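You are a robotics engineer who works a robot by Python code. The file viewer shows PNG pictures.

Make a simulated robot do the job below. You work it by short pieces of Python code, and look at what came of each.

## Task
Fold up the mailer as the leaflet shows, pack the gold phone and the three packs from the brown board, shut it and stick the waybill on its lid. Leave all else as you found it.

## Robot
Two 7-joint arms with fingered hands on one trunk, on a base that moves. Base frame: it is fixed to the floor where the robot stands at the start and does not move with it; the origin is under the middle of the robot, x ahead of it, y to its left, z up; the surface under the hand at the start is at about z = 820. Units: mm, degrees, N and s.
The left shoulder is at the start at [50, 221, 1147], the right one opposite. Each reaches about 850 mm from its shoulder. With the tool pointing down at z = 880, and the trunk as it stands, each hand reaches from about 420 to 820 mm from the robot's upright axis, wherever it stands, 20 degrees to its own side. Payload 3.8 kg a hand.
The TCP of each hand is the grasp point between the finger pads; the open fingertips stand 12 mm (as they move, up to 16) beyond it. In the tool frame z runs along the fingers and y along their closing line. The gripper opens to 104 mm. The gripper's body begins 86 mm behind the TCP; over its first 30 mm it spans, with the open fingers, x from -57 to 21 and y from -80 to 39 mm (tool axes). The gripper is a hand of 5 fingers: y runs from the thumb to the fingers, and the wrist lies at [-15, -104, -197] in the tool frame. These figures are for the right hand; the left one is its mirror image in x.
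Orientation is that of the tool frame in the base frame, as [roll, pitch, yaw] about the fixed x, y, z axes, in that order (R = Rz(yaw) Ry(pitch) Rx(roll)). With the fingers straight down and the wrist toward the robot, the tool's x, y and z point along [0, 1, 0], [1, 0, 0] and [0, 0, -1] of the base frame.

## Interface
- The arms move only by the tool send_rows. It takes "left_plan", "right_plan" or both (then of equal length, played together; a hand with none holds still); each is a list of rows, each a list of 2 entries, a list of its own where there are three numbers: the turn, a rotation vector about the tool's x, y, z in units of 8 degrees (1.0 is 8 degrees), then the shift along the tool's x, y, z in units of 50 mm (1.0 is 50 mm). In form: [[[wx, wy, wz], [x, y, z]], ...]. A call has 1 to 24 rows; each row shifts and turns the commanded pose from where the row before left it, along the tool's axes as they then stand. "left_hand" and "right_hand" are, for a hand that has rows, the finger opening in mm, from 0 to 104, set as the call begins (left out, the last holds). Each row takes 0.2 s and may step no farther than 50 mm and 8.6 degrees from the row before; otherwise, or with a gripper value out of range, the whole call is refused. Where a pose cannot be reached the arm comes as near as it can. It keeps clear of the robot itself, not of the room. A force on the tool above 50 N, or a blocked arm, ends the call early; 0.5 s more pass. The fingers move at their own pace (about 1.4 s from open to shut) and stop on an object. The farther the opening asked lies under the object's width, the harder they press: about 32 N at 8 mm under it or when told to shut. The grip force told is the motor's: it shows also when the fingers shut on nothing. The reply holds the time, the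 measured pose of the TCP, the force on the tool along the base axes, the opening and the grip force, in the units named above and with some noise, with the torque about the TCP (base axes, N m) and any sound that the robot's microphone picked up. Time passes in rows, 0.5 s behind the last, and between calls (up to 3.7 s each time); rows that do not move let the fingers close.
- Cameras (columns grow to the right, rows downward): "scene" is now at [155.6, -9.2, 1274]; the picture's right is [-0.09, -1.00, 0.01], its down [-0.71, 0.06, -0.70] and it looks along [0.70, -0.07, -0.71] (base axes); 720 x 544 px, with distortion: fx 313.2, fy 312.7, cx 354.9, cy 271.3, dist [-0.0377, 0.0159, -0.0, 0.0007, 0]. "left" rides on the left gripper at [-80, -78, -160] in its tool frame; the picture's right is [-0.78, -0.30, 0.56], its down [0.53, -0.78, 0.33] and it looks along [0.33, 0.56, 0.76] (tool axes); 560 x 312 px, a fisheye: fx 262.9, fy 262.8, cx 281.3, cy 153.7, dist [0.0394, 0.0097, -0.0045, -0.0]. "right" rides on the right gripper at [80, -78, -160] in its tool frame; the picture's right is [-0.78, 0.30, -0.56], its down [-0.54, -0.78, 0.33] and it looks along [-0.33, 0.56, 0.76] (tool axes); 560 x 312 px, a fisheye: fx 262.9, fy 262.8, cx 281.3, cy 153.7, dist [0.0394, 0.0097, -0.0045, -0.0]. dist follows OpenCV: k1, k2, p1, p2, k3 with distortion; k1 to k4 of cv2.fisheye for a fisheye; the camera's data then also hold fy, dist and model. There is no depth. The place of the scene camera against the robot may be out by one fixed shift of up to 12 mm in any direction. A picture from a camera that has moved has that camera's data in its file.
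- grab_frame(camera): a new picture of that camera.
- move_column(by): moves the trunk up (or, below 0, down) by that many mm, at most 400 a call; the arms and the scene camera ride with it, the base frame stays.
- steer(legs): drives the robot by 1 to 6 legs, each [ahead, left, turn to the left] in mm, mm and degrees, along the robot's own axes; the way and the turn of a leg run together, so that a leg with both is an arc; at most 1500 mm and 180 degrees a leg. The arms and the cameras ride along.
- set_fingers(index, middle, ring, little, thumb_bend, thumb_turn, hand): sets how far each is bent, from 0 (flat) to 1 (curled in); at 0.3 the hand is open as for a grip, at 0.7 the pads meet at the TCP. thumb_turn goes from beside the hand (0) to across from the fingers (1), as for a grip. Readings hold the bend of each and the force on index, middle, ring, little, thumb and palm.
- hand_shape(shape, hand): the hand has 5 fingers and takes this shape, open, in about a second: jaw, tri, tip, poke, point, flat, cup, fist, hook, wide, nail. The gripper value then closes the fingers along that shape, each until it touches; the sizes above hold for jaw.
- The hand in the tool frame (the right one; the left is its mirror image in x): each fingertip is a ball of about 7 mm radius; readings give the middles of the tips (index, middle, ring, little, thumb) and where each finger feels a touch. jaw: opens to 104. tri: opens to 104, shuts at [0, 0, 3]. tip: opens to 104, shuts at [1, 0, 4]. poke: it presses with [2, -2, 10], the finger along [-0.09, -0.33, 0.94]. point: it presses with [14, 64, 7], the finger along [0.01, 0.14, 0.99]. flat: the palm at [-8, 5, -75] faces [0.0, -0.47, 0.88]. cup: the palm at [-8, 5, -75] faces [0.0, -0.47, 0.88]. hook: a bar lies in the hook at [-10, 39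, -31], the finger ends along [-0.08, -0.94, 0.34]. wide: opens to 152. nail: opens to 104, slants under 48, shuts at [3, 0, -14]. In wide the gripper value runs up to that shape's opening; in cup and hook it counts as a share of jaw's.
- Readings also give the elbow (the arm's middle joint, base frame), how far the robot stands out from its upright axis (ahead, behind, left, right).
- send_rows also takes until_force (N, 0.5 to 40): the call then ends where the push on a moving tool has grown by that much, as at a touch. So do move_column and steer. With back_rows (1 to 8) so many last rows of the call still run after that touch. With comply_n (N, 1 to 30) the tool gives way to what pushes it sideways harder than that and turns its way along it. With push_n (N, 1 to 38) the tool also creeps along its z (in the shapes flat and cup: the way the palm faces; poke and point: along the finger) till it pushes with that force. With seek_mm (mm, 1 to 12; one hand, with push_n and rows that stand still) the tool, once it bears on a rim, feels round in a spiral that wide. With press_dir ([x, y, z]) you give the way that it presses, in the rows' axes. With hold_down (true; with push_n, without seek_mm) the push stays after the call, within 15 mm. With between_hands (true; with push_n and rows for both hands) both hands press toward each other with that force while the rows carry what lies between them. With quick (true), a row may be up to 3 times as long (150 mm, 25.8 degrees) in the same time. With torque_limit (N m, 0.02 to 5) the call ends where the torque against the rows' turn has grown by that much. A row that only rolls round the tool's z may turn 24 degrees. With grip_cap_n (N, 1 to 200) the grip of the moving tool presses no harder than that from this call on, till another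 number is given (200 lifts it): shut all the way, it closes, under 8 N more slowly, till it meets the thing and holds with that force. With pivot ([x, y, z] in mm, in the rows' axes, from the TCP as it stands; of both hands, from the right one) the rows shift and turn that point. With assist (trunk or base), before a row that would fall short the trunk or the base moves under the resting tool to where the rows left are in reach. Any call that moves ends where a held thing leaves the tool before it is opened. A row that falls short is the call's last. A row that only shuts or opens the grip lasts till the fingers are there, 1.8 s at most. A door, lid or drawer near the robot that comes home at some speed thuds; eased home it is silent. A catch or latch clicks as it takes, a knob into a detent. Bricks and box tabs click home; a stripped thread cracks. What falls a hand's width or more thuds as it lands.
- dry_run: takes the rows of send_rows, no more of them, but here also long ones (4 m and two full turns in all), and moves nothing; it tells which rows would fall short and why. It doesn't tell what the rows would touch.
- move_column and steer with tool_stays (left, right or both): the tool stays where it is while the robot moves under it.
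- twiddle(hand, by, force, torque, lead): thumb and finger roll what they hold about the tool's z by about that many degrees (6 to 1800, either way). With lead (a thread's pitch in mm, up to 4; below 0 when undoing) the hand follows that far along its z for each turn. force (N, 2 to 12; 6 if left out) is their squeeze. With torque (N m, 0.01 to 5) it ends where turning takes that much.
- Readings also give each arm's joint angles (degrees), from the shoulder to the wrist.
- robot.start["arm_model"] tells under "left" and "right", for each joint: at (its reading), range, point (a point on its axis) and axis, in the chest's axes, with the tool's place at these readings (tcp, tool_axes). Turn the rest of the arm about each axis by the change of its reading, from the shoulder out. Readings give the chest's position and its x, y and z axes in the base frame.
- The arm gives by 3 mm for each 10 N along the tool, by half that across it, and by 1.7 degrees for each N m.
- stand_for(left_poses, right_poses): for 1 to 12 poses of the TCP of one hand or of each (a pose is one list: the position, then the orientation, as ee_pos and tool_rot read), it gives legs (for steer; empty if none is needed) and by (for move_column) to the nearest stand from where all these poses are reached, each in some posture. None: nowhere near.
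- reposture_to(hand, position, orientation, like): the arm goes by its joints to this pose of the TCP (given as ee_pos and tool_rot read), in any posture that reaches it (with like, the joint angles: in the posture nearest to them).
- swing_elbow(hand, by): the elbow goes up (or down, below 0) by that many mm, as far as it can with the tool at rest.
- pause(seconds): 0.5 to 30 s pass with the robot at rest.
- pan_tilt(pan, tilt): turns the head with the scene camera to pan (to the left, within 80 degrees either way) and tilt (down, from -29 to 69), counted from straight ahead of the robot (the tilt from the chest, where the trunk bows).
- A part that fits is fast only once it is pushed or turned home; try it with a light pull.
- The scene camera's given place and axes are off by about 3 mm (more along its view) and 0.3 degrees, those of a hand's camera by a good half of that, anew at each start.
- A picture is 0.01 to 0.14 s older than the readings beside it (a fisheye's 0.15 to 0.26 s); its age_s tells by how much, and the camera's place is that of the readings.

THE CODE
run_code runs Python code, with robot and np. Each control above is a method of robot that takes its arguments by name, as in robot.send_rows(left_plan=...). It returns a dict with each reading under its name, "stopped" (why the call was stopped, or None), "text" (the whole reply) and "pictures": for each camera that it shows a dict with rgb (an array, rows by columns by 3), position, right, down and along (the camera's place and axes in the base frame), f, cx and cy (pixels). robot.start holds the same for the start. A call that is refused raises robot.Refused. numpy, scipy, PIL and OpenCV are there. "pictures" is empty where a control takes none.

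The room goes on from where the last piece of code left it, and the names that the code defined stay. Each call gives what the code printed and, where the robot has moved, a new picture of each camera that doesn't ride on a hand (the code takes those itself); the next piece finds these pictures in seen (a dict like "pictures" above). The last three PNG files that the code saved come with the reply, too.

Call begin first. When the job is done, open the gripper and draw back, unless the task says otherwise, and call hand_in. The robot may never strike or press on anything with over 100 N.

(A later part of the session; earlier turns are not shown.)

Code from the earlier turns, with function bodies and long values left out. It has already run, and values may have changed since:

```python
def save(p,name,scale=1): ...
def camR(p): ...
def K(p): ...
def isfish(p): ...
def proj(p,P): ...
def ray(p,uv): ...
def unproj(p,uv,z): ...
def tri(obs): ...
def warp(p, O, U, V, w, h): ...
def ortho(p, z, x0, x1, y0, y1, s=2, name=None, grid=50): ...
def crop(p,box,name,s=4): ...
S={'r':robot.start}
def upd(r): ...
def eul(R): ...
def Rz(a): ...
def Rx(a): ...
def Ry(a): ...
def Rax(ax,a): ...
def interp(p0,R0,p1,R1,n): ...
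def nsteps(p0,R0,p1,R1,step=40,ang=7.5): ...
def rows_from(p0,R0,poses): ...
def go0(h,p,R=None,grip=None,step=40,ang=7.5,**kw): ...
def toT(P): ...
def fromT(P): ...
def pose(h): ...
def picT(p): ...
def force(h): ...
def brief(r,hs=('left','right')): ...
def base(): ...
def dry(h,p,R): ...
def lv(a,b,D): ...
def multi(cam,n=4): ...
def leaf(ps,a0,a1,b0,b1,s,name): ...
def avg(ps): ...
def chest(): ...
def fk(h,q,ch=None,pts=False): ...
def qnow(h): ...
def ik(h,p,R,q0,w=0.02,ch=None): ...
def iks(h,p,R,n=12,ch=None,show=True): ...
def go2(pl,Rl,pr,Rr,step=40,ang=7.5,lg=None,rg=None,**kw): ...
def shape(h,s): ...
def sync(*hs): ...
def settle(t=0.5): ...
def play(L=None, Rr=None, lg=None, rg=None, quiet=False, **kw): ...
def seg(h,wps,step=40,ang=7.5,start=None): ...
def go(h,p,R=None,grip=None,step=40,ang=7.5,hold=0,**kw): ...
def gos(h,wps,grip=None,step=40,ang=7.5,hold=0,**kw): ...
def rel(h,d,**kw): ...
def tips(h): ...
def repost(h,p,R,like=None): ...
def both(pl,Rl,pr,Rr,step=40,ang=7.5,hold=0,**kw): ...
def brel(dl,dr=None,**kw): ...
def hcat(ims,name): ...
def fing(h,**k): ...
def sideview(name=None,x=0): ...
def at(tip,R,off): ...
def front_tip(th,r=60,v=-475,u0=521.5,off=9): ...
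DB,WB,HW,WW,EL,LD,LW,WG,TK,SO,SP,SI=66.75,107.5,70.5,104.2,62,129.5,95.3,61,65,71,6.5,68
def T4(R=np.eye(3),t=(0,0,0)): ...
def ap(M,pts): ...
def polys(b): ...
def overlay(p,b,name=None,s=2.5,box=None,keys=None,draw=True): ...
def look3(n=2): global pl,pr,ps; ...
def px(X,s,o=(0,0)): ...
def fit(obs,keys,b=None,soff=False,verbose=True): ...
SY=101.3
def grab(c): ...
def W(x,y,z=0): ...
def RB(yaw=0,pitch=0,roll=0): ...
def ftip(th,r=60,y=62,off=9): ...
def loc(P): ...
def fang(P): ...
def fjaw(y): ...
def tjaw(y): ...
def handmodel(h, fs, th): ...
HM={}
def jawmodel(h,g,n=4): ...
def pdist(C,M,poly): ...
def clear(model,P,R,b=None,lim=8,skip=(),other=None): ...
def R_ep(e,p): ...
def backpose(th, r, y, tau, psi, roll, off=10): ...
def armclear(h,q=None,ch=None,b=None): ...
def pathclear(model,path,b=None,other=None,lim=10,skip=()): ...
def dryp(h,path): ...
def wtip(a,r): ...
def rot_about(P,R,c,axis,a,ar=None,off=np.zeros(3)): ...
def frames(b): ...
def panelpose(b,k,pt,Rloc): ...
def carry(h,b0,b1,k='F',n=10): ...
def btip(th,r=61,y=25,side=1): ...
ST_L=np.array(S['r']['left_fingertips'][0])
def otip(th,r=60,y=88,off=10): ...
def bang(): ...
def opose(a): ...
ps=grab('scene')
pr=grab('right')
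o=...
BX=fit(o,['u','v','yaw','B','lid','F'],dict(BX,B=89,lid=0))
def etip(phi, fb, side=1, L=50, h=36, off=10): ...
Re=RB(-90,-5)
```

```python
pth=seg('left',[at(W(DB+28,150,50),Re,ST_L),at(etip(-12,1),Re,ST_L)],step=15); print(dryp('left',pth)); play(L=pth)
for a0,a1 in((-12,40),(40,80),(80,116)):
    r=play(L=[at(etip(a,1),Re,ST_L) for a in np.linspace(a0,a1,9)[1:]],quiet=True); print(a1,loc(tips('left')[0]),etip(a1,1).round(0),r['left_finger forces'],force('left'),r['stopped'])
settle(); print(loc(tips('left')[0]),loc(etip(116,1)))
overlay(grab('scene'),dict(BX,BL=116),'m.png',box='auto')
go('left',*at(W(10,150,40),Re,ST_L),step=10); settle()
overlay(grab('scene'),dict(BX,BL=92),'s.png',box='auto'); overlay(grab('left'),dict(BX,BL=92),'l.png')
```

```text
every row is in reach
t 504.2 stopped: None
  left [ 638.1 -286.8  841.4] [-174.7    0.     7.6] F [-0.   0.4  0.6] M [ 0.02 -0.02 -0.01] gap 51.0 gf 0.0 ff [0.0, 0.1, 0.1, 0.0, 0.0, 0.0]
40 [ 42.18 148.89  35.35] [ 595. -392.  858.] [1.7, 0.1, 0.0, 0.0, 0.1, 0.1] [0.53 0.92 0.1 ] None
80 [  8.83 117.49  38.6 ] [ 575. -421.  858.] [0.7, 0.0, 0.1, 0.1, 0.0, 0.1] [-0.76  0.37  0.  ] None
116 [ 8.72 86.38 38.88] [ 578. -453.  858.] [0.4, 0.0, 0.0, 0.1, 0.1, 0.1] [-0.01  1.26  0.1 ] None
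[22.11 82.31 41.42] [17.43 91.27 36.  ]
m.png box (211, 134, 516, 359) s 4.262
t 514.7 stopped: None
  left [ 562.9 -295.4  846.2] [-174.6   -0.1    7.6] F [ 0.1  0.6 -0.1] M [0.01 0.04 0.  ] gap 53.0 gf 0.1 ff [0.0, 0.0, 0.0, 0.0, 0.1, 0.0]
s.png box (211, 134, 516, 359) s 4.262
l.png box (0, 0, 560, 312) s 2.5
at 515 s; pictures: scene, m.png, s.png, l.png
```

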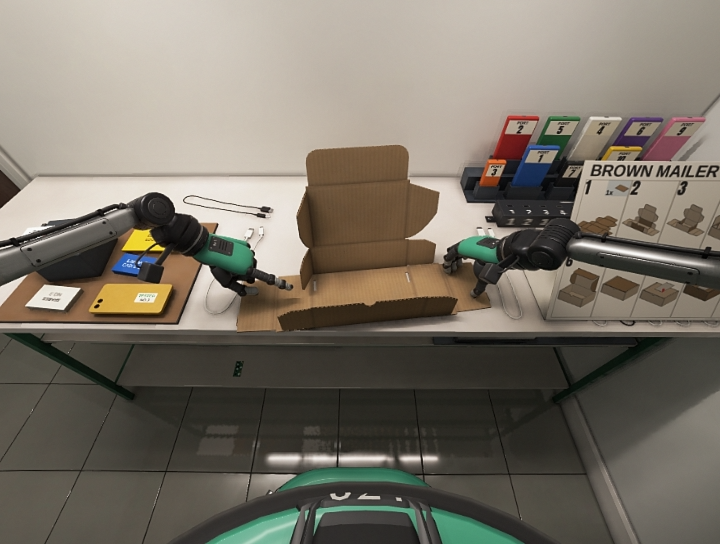

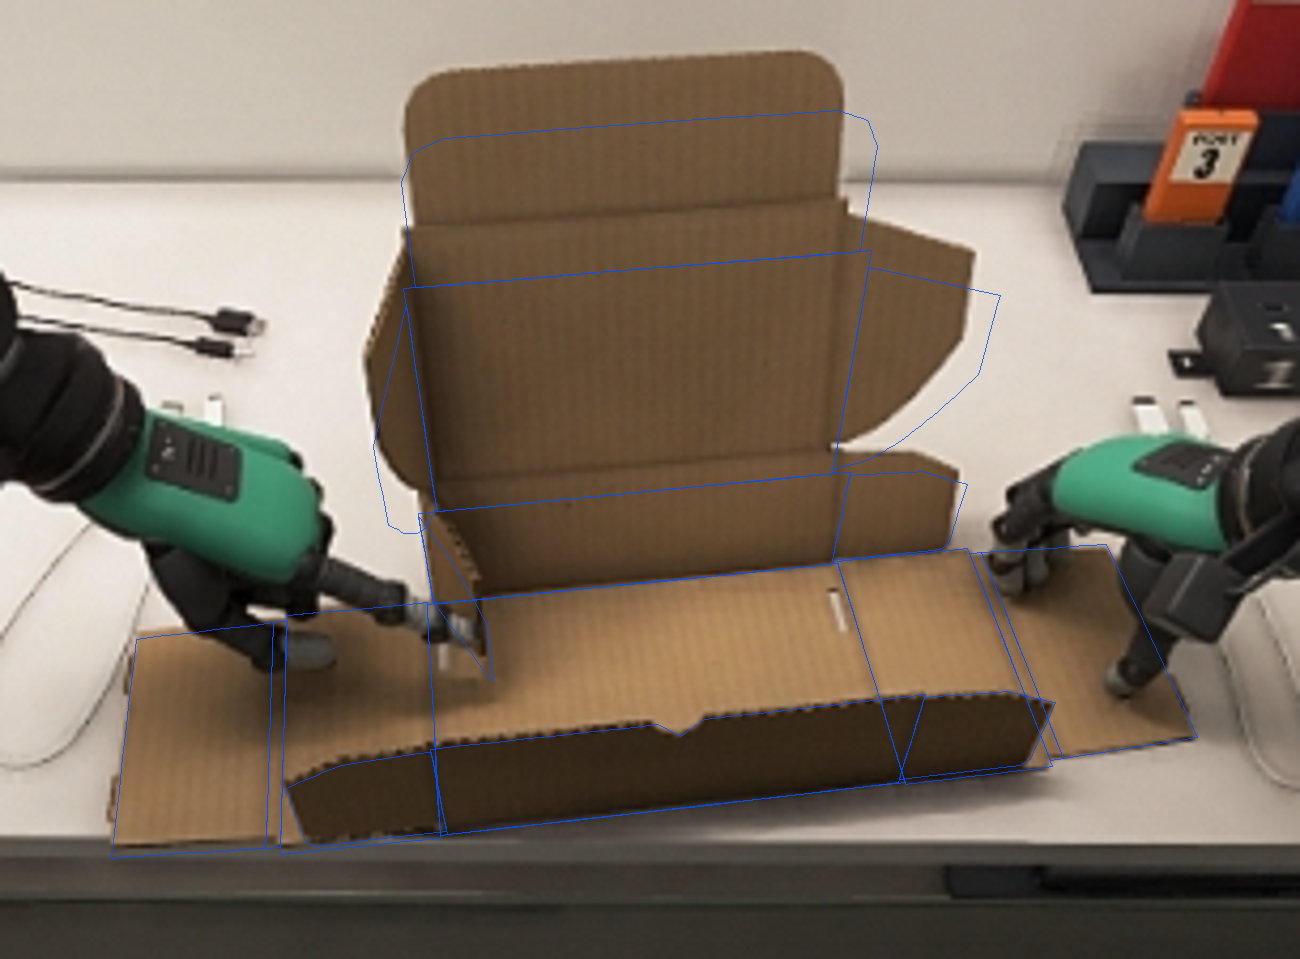

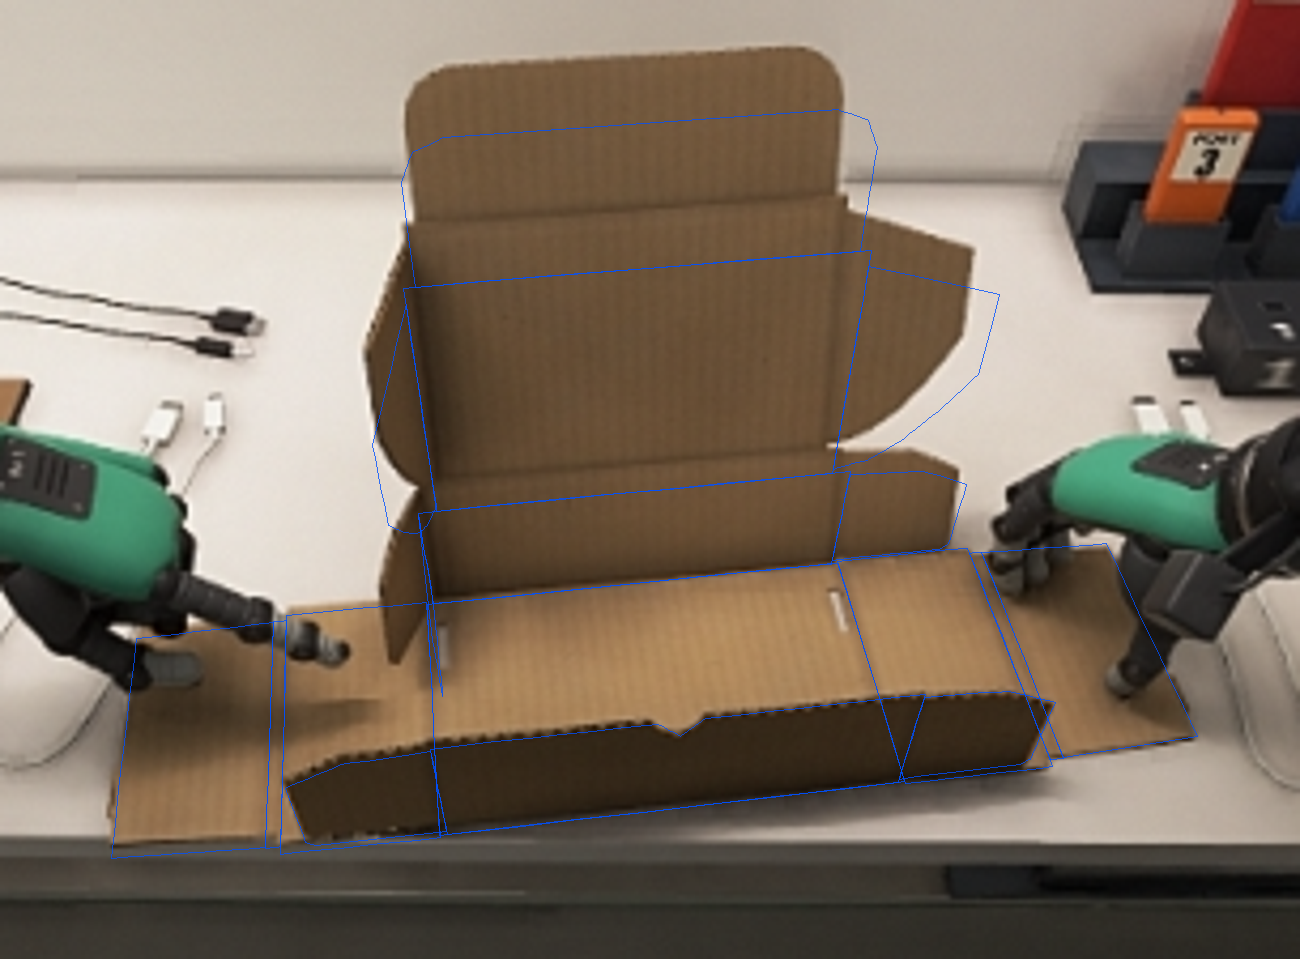

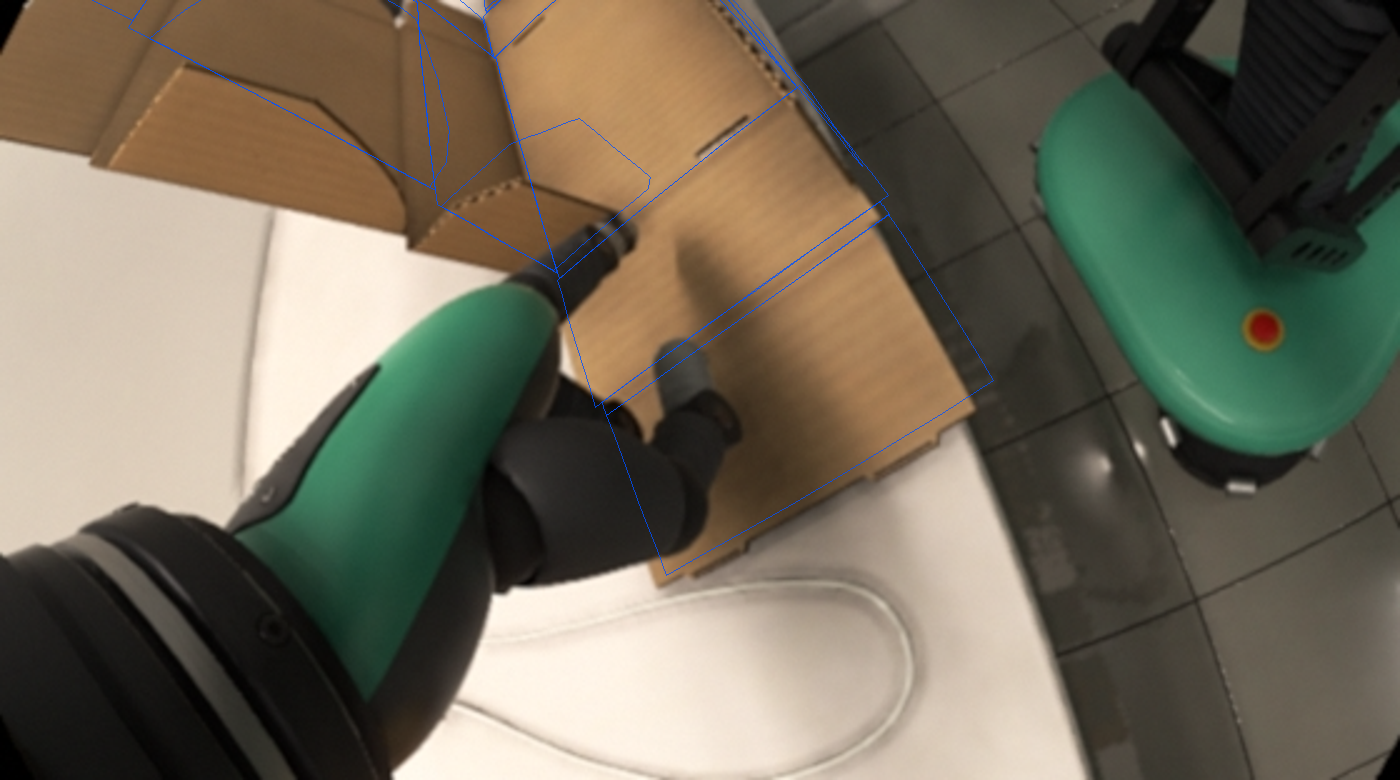

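```python
BX.update(B=77,BL=72,yaw=7.5,u=574)
def eartip(k,phi,L=44,h=26,off=10,b=None):
    b=dict(b or BX); b[k]=phi; s=1 if k[1]=='L' else -1; fb=1 if k[0]=='B' else -1
    return ap(frames(b)[k],[(fb*h,s*L,-off)])[0]
for ph in(60,90,120,134): print(ph,loc(eartip('BL',ph)),clear(HM['left']['flat1'],*at(eartip('BL',ph),Re,ST_L),dict(BX,BL=max(ph,72)),lim=10))
gos('left',[at(eartip('BL',55,h=22),Re,ST_L)],step=10,quiet=True)
for a0,a1 in((55,100),(100,134)):
    r=play(L=[at(eartip('BL',a,h=22),Re,ST_L) for a in np.linspace(a0,a1,9)[1:]],quiet=True); print(a1,loc(tips('left')[0]),loc(eartip('BL',a1,h=22)),r['left_finger forces'],force('left'),r['stopped'])
settle(); print(loc(tips('left')[0]))
overlay(grab('scene'),dict(BX,BL=134),'m.png',box='auto')
play(L=[at(eartip('BL',a,h=22),Re,ST_L) for a in np.linspace(134,70,11)[1:]],quiet=True)
go('left',*at(W(10,160,40),Re,ST_L),step=10); settle()
overlay(grab('scene'),dict(BX,BL=90),'s.png',box='auto'); overlay(grab('left'),dict(BX,BL=90),'l.png')
```

```text
60 [ 40.34 134.86  32.78] {}
90 [ 29.73 114.2   35.23] {'BL': ('itip', 1)}
120 [30.6  90.86 35.03] {'BL': ('itip', -2)}
134 [34.99 80.83 34.02] {'BL': ('itip', -3)}
100 [ 28.4  106.64  26.57] [ 27.79 106.41  31.57] [0.3, 0.0, 0.0, 0.1, 0.0, 0.0] [ 0.16 -0.47  0.  ] None
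134 [35.17 85.53 23.12] [34.09 80.83 30.12] [1.0, 0.1, 0.0, 0.0, 0.0, 0.0] [-0.64  0.31  0.9 ] None
[30.67 72.13 35.61]
m.png box (211, 118, 516, 358) s 4.167
t 525.8 stopped: None
  left [ 562.7 -286.7  846.4] [-174.6   -0.1    7.6] F [-0.   0.6  0.4] M [-0.03  0.03  0.04] gap 51.3 gf 0.1 ff [0.0, 0.1, 0.0, 0.1, 0.0, 0.0]
s.png box (211, 118, 516, 358) s 4.167
l.png box (0, 0, 560, 312) s 2.5
at 526 s; pictures: scene, m.png, s.png, l.png
```

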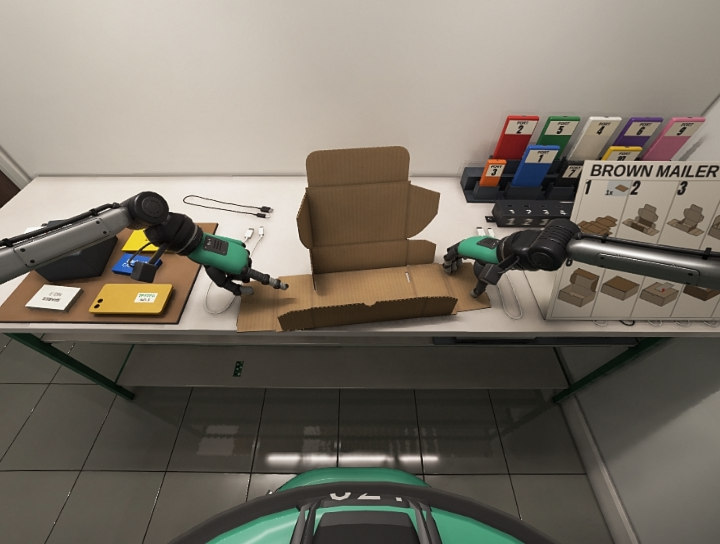

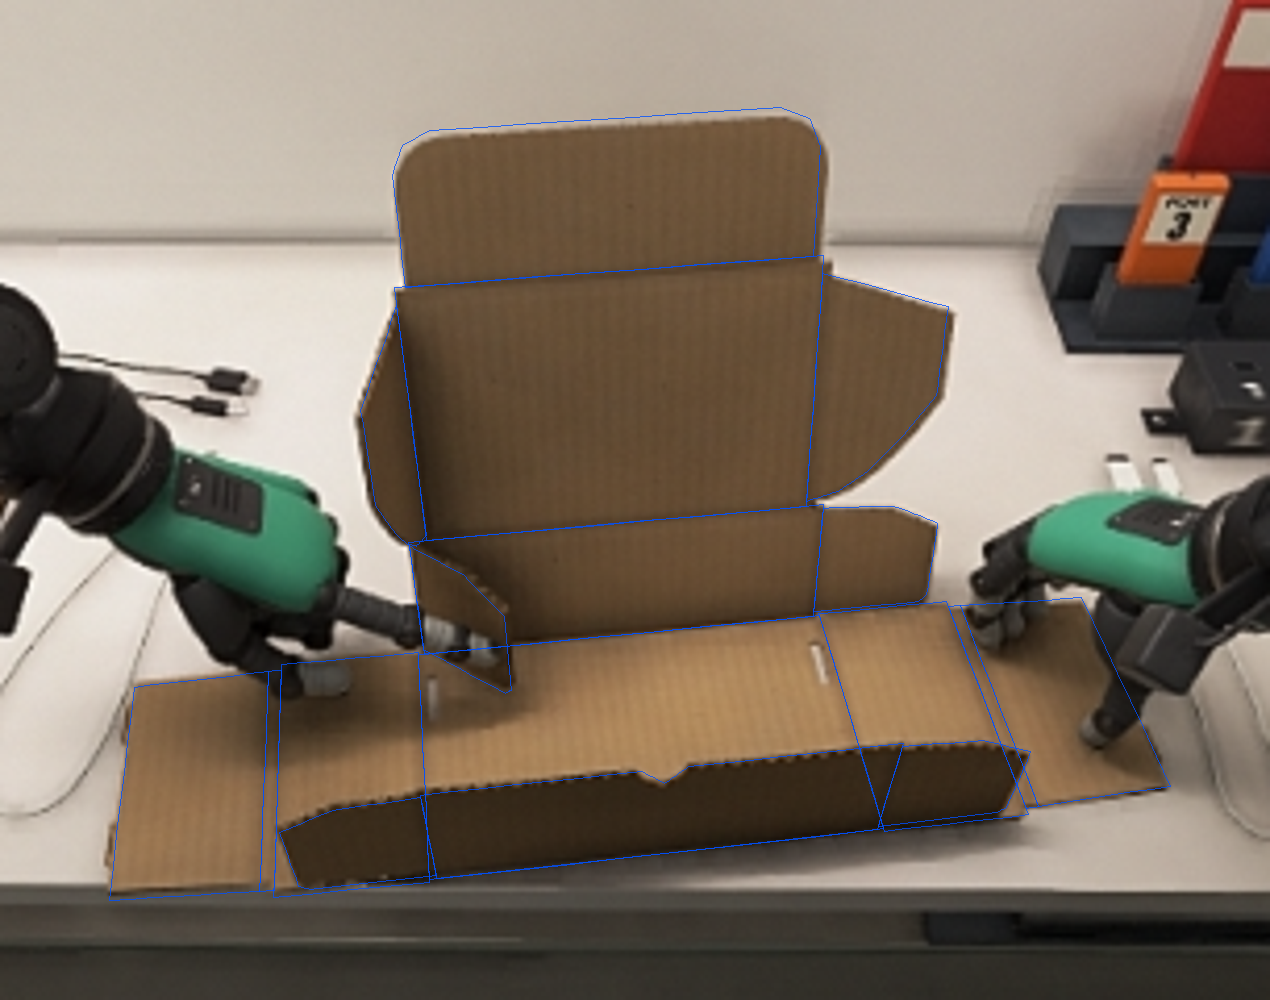

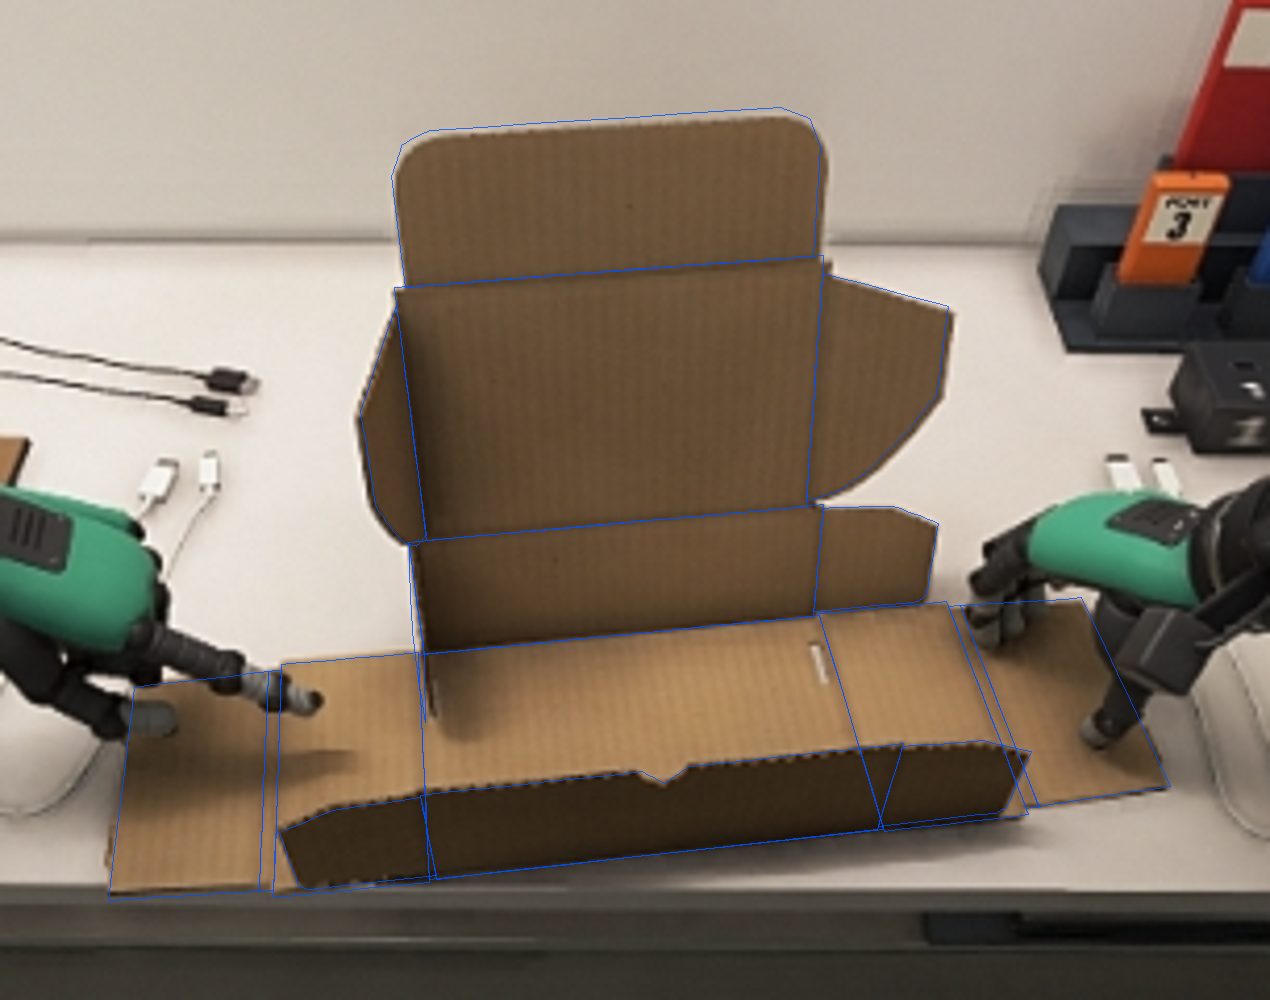

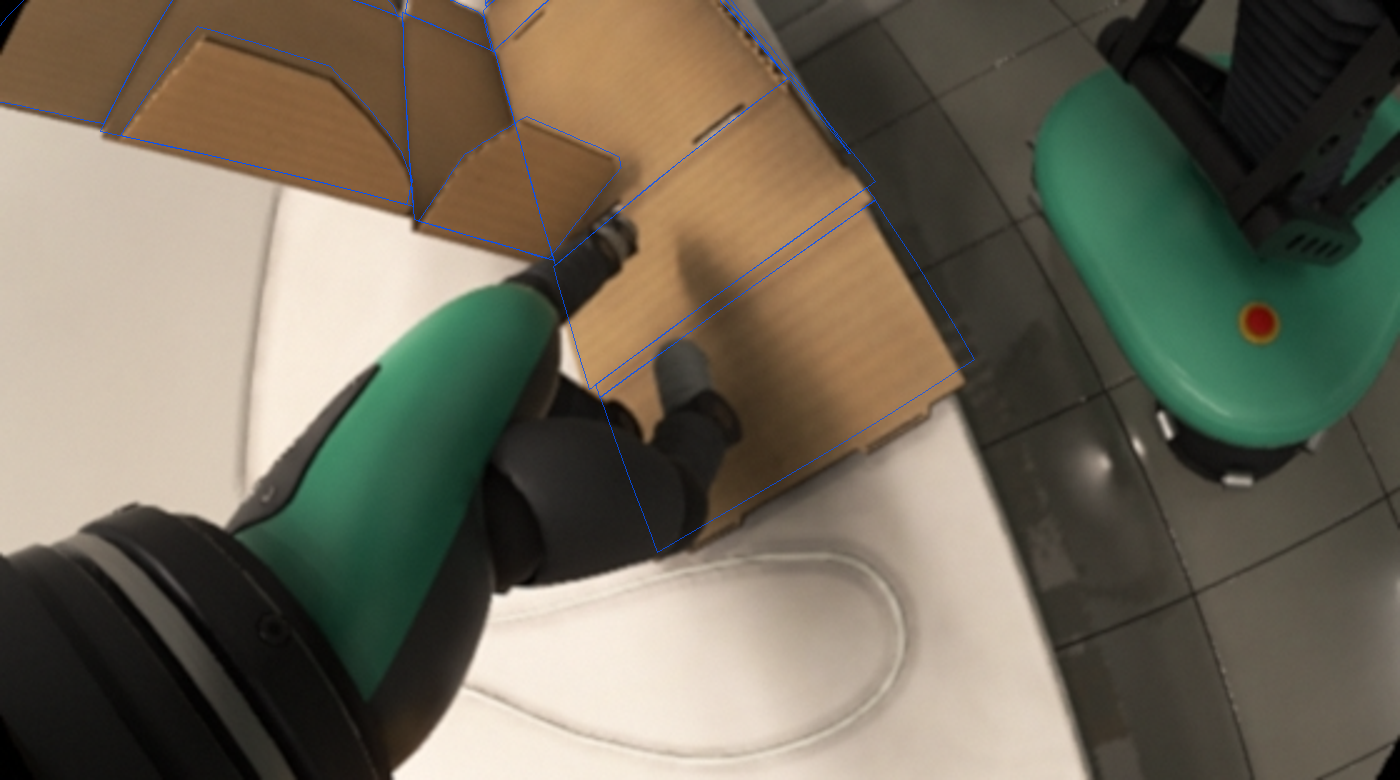

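```python
import inspect
BX['BL']=90
print(BX)
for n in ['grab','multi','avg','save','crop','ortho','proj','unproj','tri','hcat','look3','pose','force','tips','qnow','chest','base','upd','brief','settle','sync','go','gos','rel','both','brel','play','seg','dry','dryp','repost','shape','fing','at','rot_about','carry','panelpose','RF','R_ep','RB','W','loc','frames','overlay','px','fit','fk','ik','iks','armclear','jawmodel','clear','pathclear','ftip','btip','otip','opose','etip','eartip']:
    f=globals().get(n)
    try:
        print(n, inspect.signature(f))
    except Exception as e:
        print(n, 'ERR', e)
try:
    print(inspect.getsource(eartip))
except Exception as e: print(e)
```

```text
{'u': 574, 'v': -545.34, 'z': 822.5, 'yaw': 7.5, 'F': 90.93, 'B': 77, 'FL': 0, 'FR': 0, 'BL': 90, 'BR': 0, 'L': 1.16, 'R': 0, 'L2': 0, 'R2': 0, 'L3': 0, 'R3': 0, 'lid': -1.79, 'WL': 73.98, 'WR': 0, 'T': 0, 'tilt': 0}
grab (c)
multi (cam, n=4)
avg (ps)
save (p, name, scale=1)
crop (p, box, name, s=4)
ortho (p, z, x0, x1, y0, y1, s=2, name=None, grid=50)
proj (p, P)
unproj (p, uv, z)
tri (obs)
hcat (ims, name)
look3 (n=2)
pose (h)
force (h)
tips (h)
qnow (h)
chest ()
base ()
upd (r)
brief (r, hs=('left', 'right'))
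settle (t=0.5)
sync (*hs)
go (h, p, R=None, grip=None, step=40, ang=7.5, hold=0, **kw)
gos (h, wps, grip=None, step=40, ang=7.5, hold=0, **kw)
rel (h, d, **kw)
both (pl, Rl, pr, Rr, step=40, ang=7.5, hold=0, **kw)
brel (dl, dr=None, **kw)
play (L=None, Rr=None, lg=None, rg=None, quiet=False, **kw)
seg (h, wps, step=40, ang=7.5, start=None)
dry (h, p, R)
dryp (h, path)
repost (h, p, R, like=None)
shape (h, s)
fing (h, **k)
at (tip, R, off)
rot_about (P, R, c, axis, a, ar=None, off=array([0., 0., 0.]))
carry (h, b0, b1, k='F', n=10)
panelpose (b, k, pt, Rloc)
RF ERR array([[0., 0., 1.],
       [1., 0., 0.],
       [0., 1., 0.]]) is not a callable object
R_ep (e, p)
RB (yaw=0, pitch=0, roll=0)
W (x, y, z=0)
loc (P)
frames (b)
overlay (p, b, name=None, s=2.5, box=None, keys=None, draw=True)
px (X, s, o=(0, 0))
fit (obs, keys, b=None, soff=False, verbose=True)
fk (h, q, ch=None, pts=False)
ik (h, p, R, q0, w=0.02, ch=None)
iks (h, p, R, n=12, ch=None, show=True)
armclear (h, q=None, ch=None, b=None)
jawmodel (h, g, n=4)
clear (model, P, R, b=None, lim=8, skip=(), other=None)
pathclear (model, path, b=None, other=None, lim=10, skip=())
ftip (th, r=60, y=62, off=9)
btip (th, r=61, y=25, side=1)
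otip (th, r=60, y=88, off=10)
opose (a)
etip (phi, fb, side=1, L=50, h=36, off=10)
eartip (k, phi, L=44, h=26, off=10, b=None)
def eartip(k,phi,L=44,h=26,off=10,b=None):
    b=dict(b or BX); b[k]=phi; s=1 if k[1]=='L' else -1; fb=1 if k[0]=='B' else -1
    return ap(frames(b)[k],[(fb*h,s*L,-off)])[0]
at 526 s; pictures: none, as the robot has not moved
```

```python
ps=avg(multi('scene',3)); overlay(ps,BX,'a.png',s=2.5,box='auto')
pl=grab('left'); pr=grab('right')
save(pl,'l.png',2); save(ps,'s.png',1.6)
print(loc(pose('left')[0]),loc(pose('right')[0]))
```

```text
a.png box (211, 118, 516, 358) s 4.167
[ 22.77 257.82  23.7 ] [   2.18 -210.28   11.9 ]
at 526 s; pictures: a.png, l.png, s.png
```

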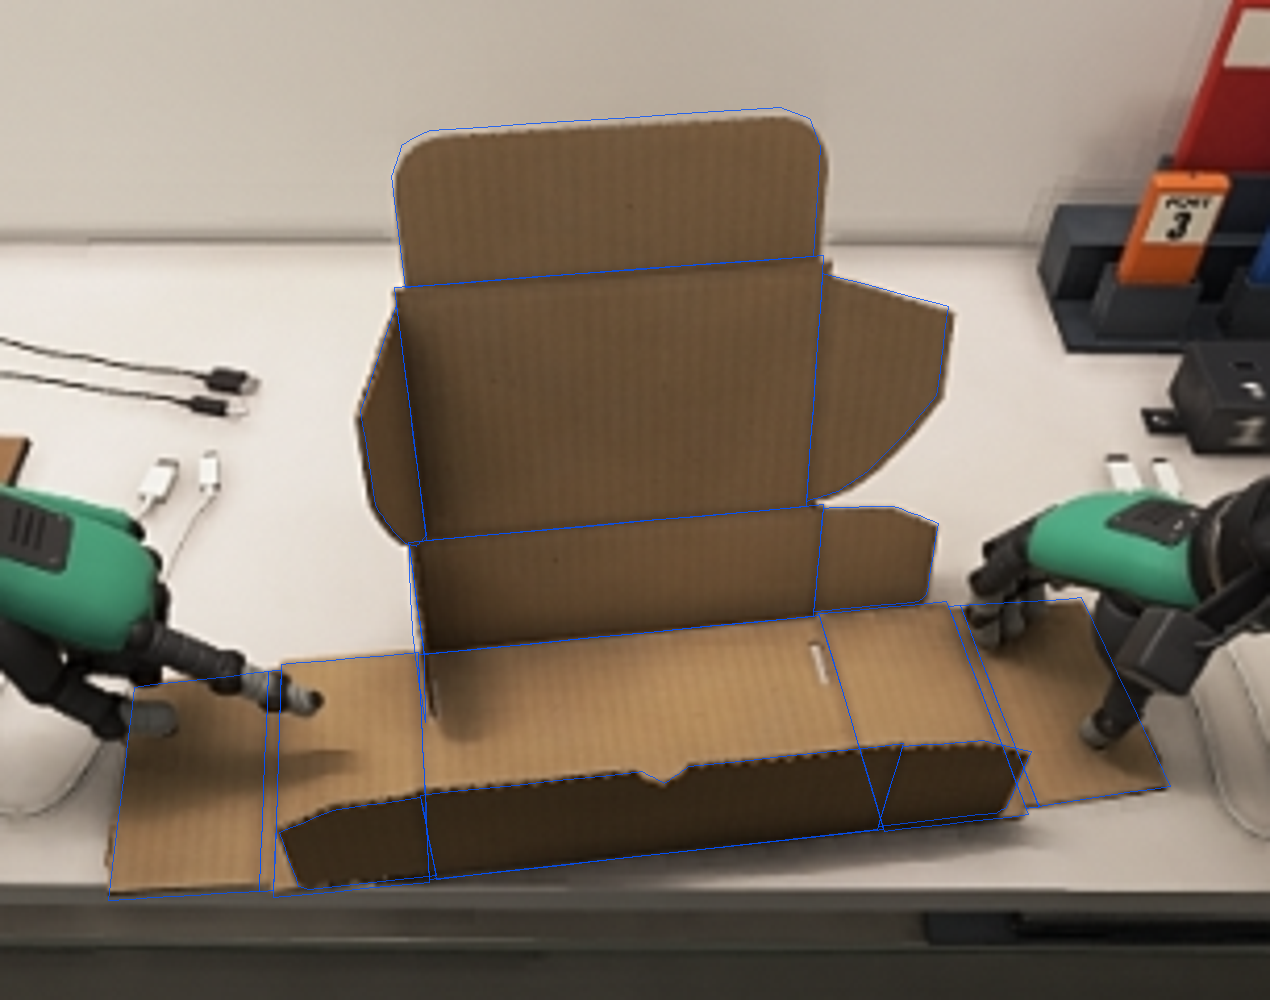

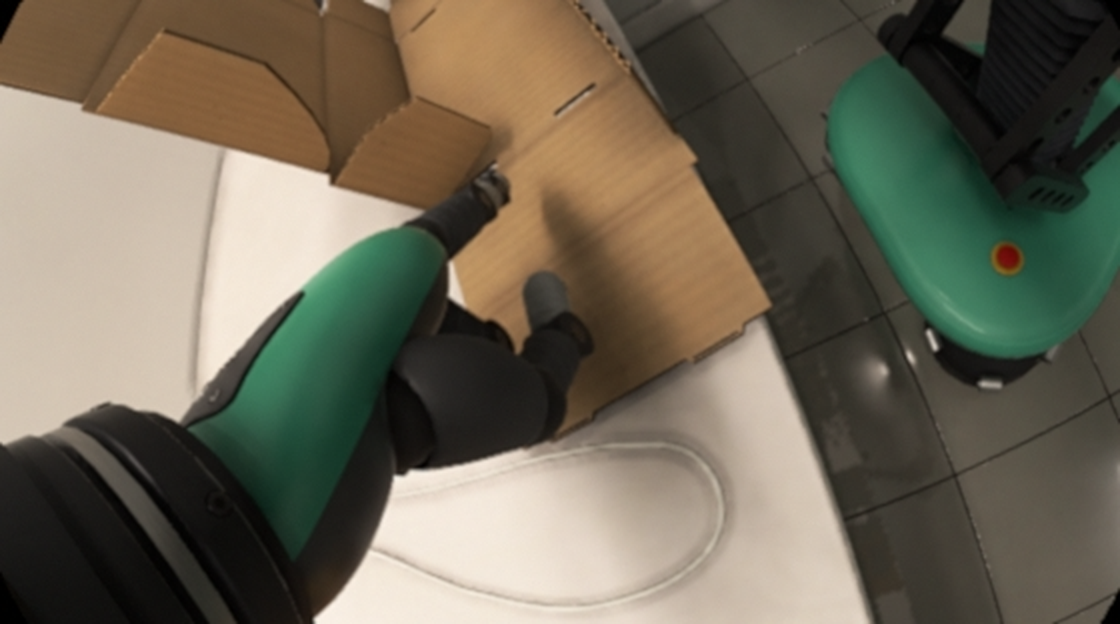

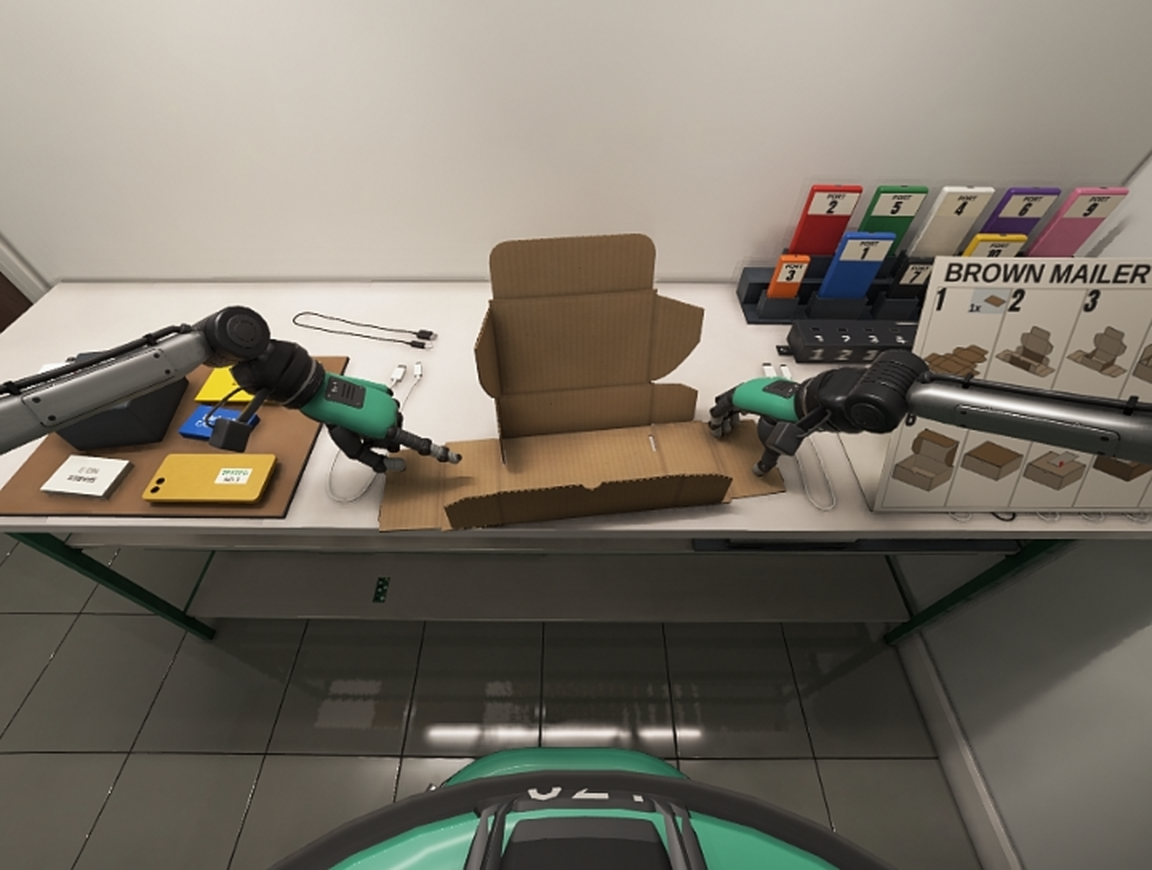

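```python
Re=RB(-90,-5)
appr=[at(W(10,205,45),Re,ST_L),at(W(-92,205,40),Re,ST_L),at(W(-92,148,22),Re,ST_L)]
pa=seg('left',appr,step=25)
print(pathclear(HM['left']['flat1'],pa,BX,lim=10), dryp('left',pa))
phis=np.arange(0,135,6.7)
stroke=[at(eartip('FL',f,L=44,h=22),Re,ST_L) for f in phis]
for f,(P,R) in list(zip(phis,stroke))[::3]:
    b=dict(BX,FL=f); print(round(f),loc(P+R@ST_L).round(0),clear(HM['left']['flat1'],P,R,b,lim=8))
q=qnow('left')
for P,R in appr+stroke[::5]:
    q,e,m=ik('left',P,R,q); print(q.round(0),round(e,1),round(m))
```

```text
{} every row is in reach
0 [-76. 148.  22.] {'FL': ('i1', -5)}
20 [-61. 149.  22.] {'FL': ('itip', -3)}
40 [-46. 144.  22.] {'FL': ('itip', -3)}
60 [-33. 135.  21.] {'FL': ('itip', -1)}
80 [-25. 121.  21.] {'FL': ('itip', 0)}
100 [-21. 106.  21.] {'FL': ('itip', 2)}
121 [-23.  90.  21.] {'FL': ('itip', 4)}
[ 49.  60. -59.  84. 101. -66. -72.] 0.0 49
[ 23.  74. -43. 108.  98. -58. -66.] 0.0 36
[ 27.  65. -48. 108.  88. -58. -57.] 0.0 36
[ 30.  63. -49. 105.  89. -59. -58.] 0.0 39
[ 35.  60. -52.  99.  90. -61. -60.] 0.0 45
[ 40.  55. -55.  94.  89. -62. -60.] 0.0 50
[ 43.  52. -57.  92.  87. -62. -57.] 0.0 52
[ 44.  50. -59.  94.  85. -61. -53.] 0.0 50
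at 526 s; pictures: scene
```

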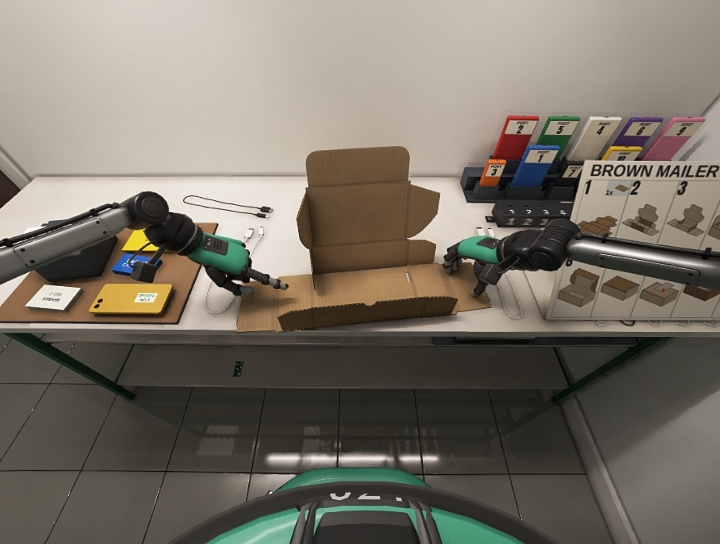

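```python
r=play(L=pa); settle(0.6)
pl=grab('left'); overlay(pl,BX,'l.png',s=2.2)
print(loc(tips('left')[0]).round(1))
```

```text
t 529.0 stopped: None
  left [ 464.5 -312.8  827.6] [-174.6    0.     7.6] F [ 0.3 -0.1  0.9] M [ 0.03  0.   -0.02] gap 51.3 gf 0.1 ff [0.0, 0.0, 0.0, 0.0, 0.0, 0.0]
l.png box (0, 0, 560, 312) s 2.2
[-90.1 146.1  20.8]
at 530 s; pictures: scene, l.png
```

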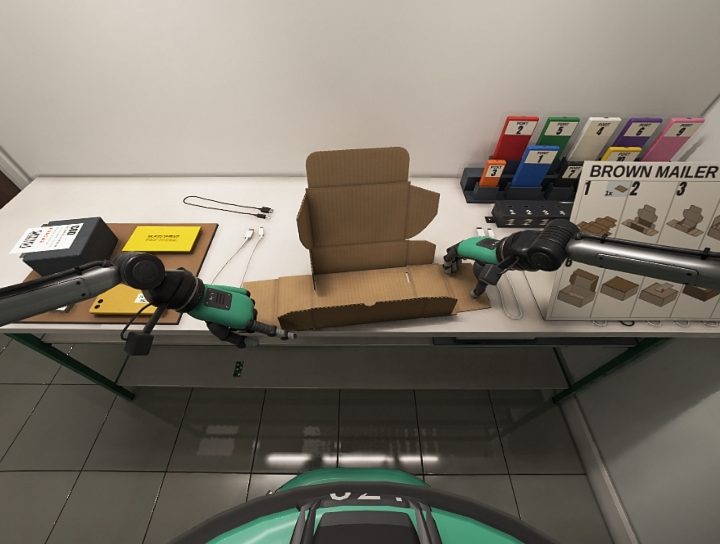

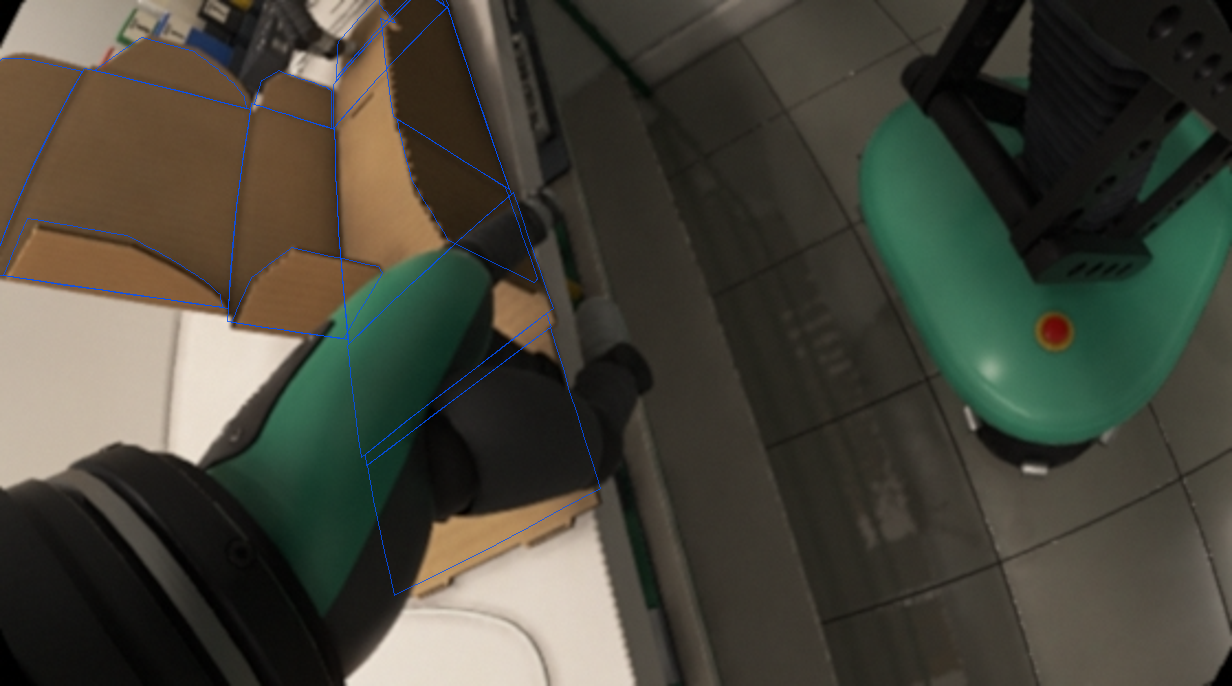

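```python
print([loc(t).round(0) for t in tips('left')])
r=play(L=seg('left',[stroke[0]],step=8)+stroke[1:]+[stroke[-1]]*2)
settle(0.5); print(loc(tips('left')[0]).round(1))
pl=grab('left'); overlay(pl,dict(BX,FL=130),'l.png',s=2.2)
ps=grab('scene'); overlay(ps,dict(BX,FL=130),'a.png',box='auto')
```

```text
[array([-90., 146.,  21.]), array([-68., 246.,  62.]), array([-53., 249.,  68.]), array([-41., 249.,  73.]), array([-97., 211.,  29.])]
t 534.8 stopped: None
  left [ 536.5 -370.5  827.1] [-174.8   -0.1    7.7] F [0.9 0.3 0.1] M [-0.03  0.04  0.06] gap 56.5 gf 0.2 ff [0.6, 0.0, 0.0, 0.0, 0.0, 0.0]
[-35.8  80.2  21.6]
l.png box (0, 0, 560, 312) s 2.2
a.png box (211, 117, 516, 358) s 4.149
at 537 s; pictures: scene, l.png, a.png
```

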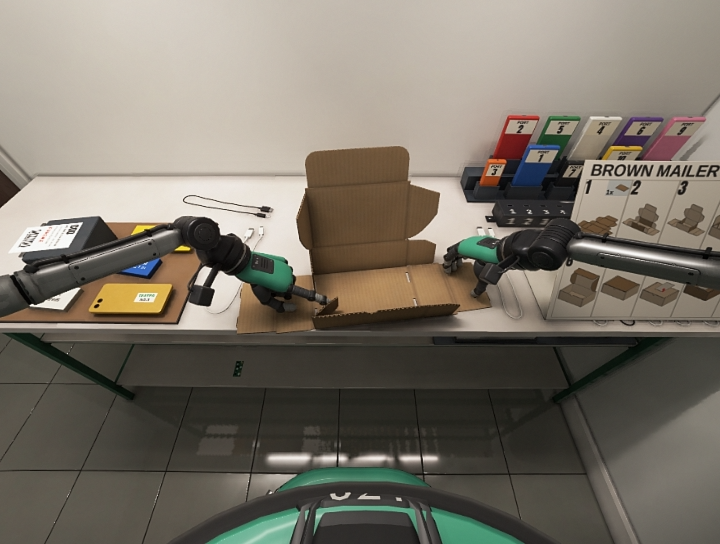

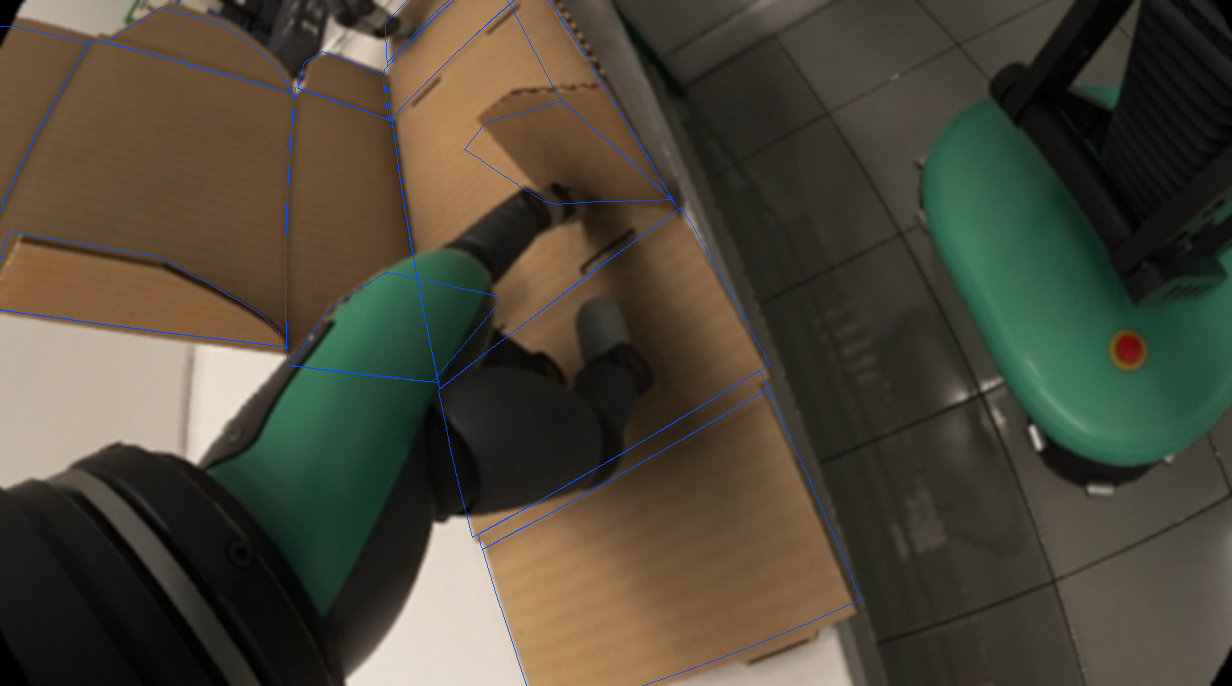

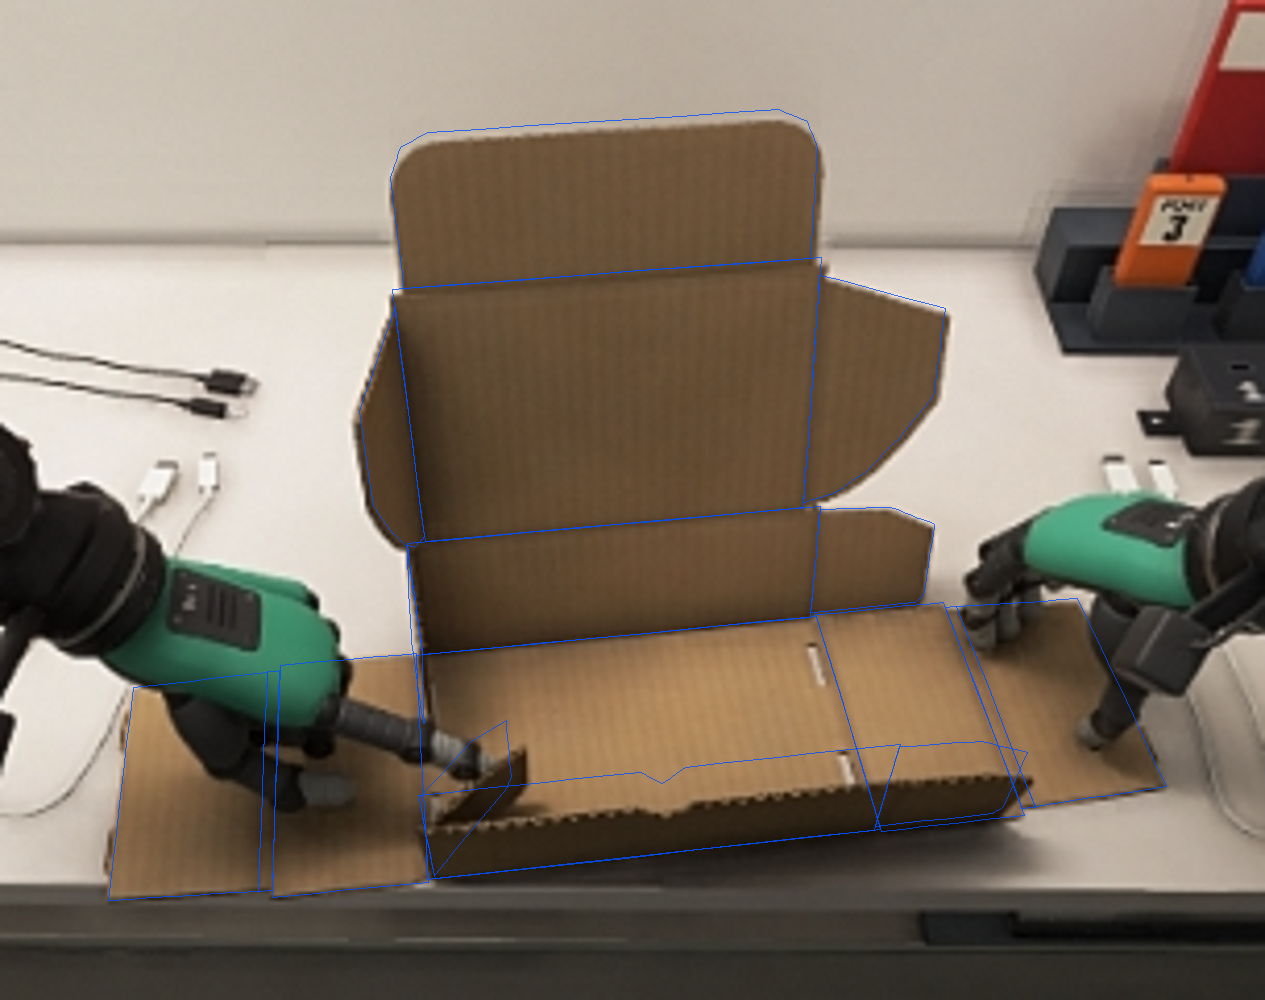

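```python
back=[at(eartip('FL',f,L=44,h=22),Re,ST_L) for f in np.arange(128,78,-6)]
r=play(L=back+seg('left',[at(W(-15,150,35),Re,ST_L)],step=15,start=back[-1]))
settle(0.7)
pl=grab('left'); overlay(pl,dict(BX,FL=90),'l.png',s=2.2)
ps=grab('scene'); overlay(ps,dict(BX,FL=90),'a.png',box='auto')
```

```text
t 539.7 stopped: None
  left [ 540.2 -300.3  841.4] [-174.7    0.     7.6] F [-0.7  0.3  0.3] M [ 0.01 -0.03 -0.01] gap 51.1 gf 0.0 ff [0.1, 0.1, 0.0, 0.1, 0.0, 0.0]
l.png box (0, 0, 560, 312) s 2.2
a.png box (211, 118, 516, 358) s 4.167
at 540 s; pictures: scene, l.png, a.png
```

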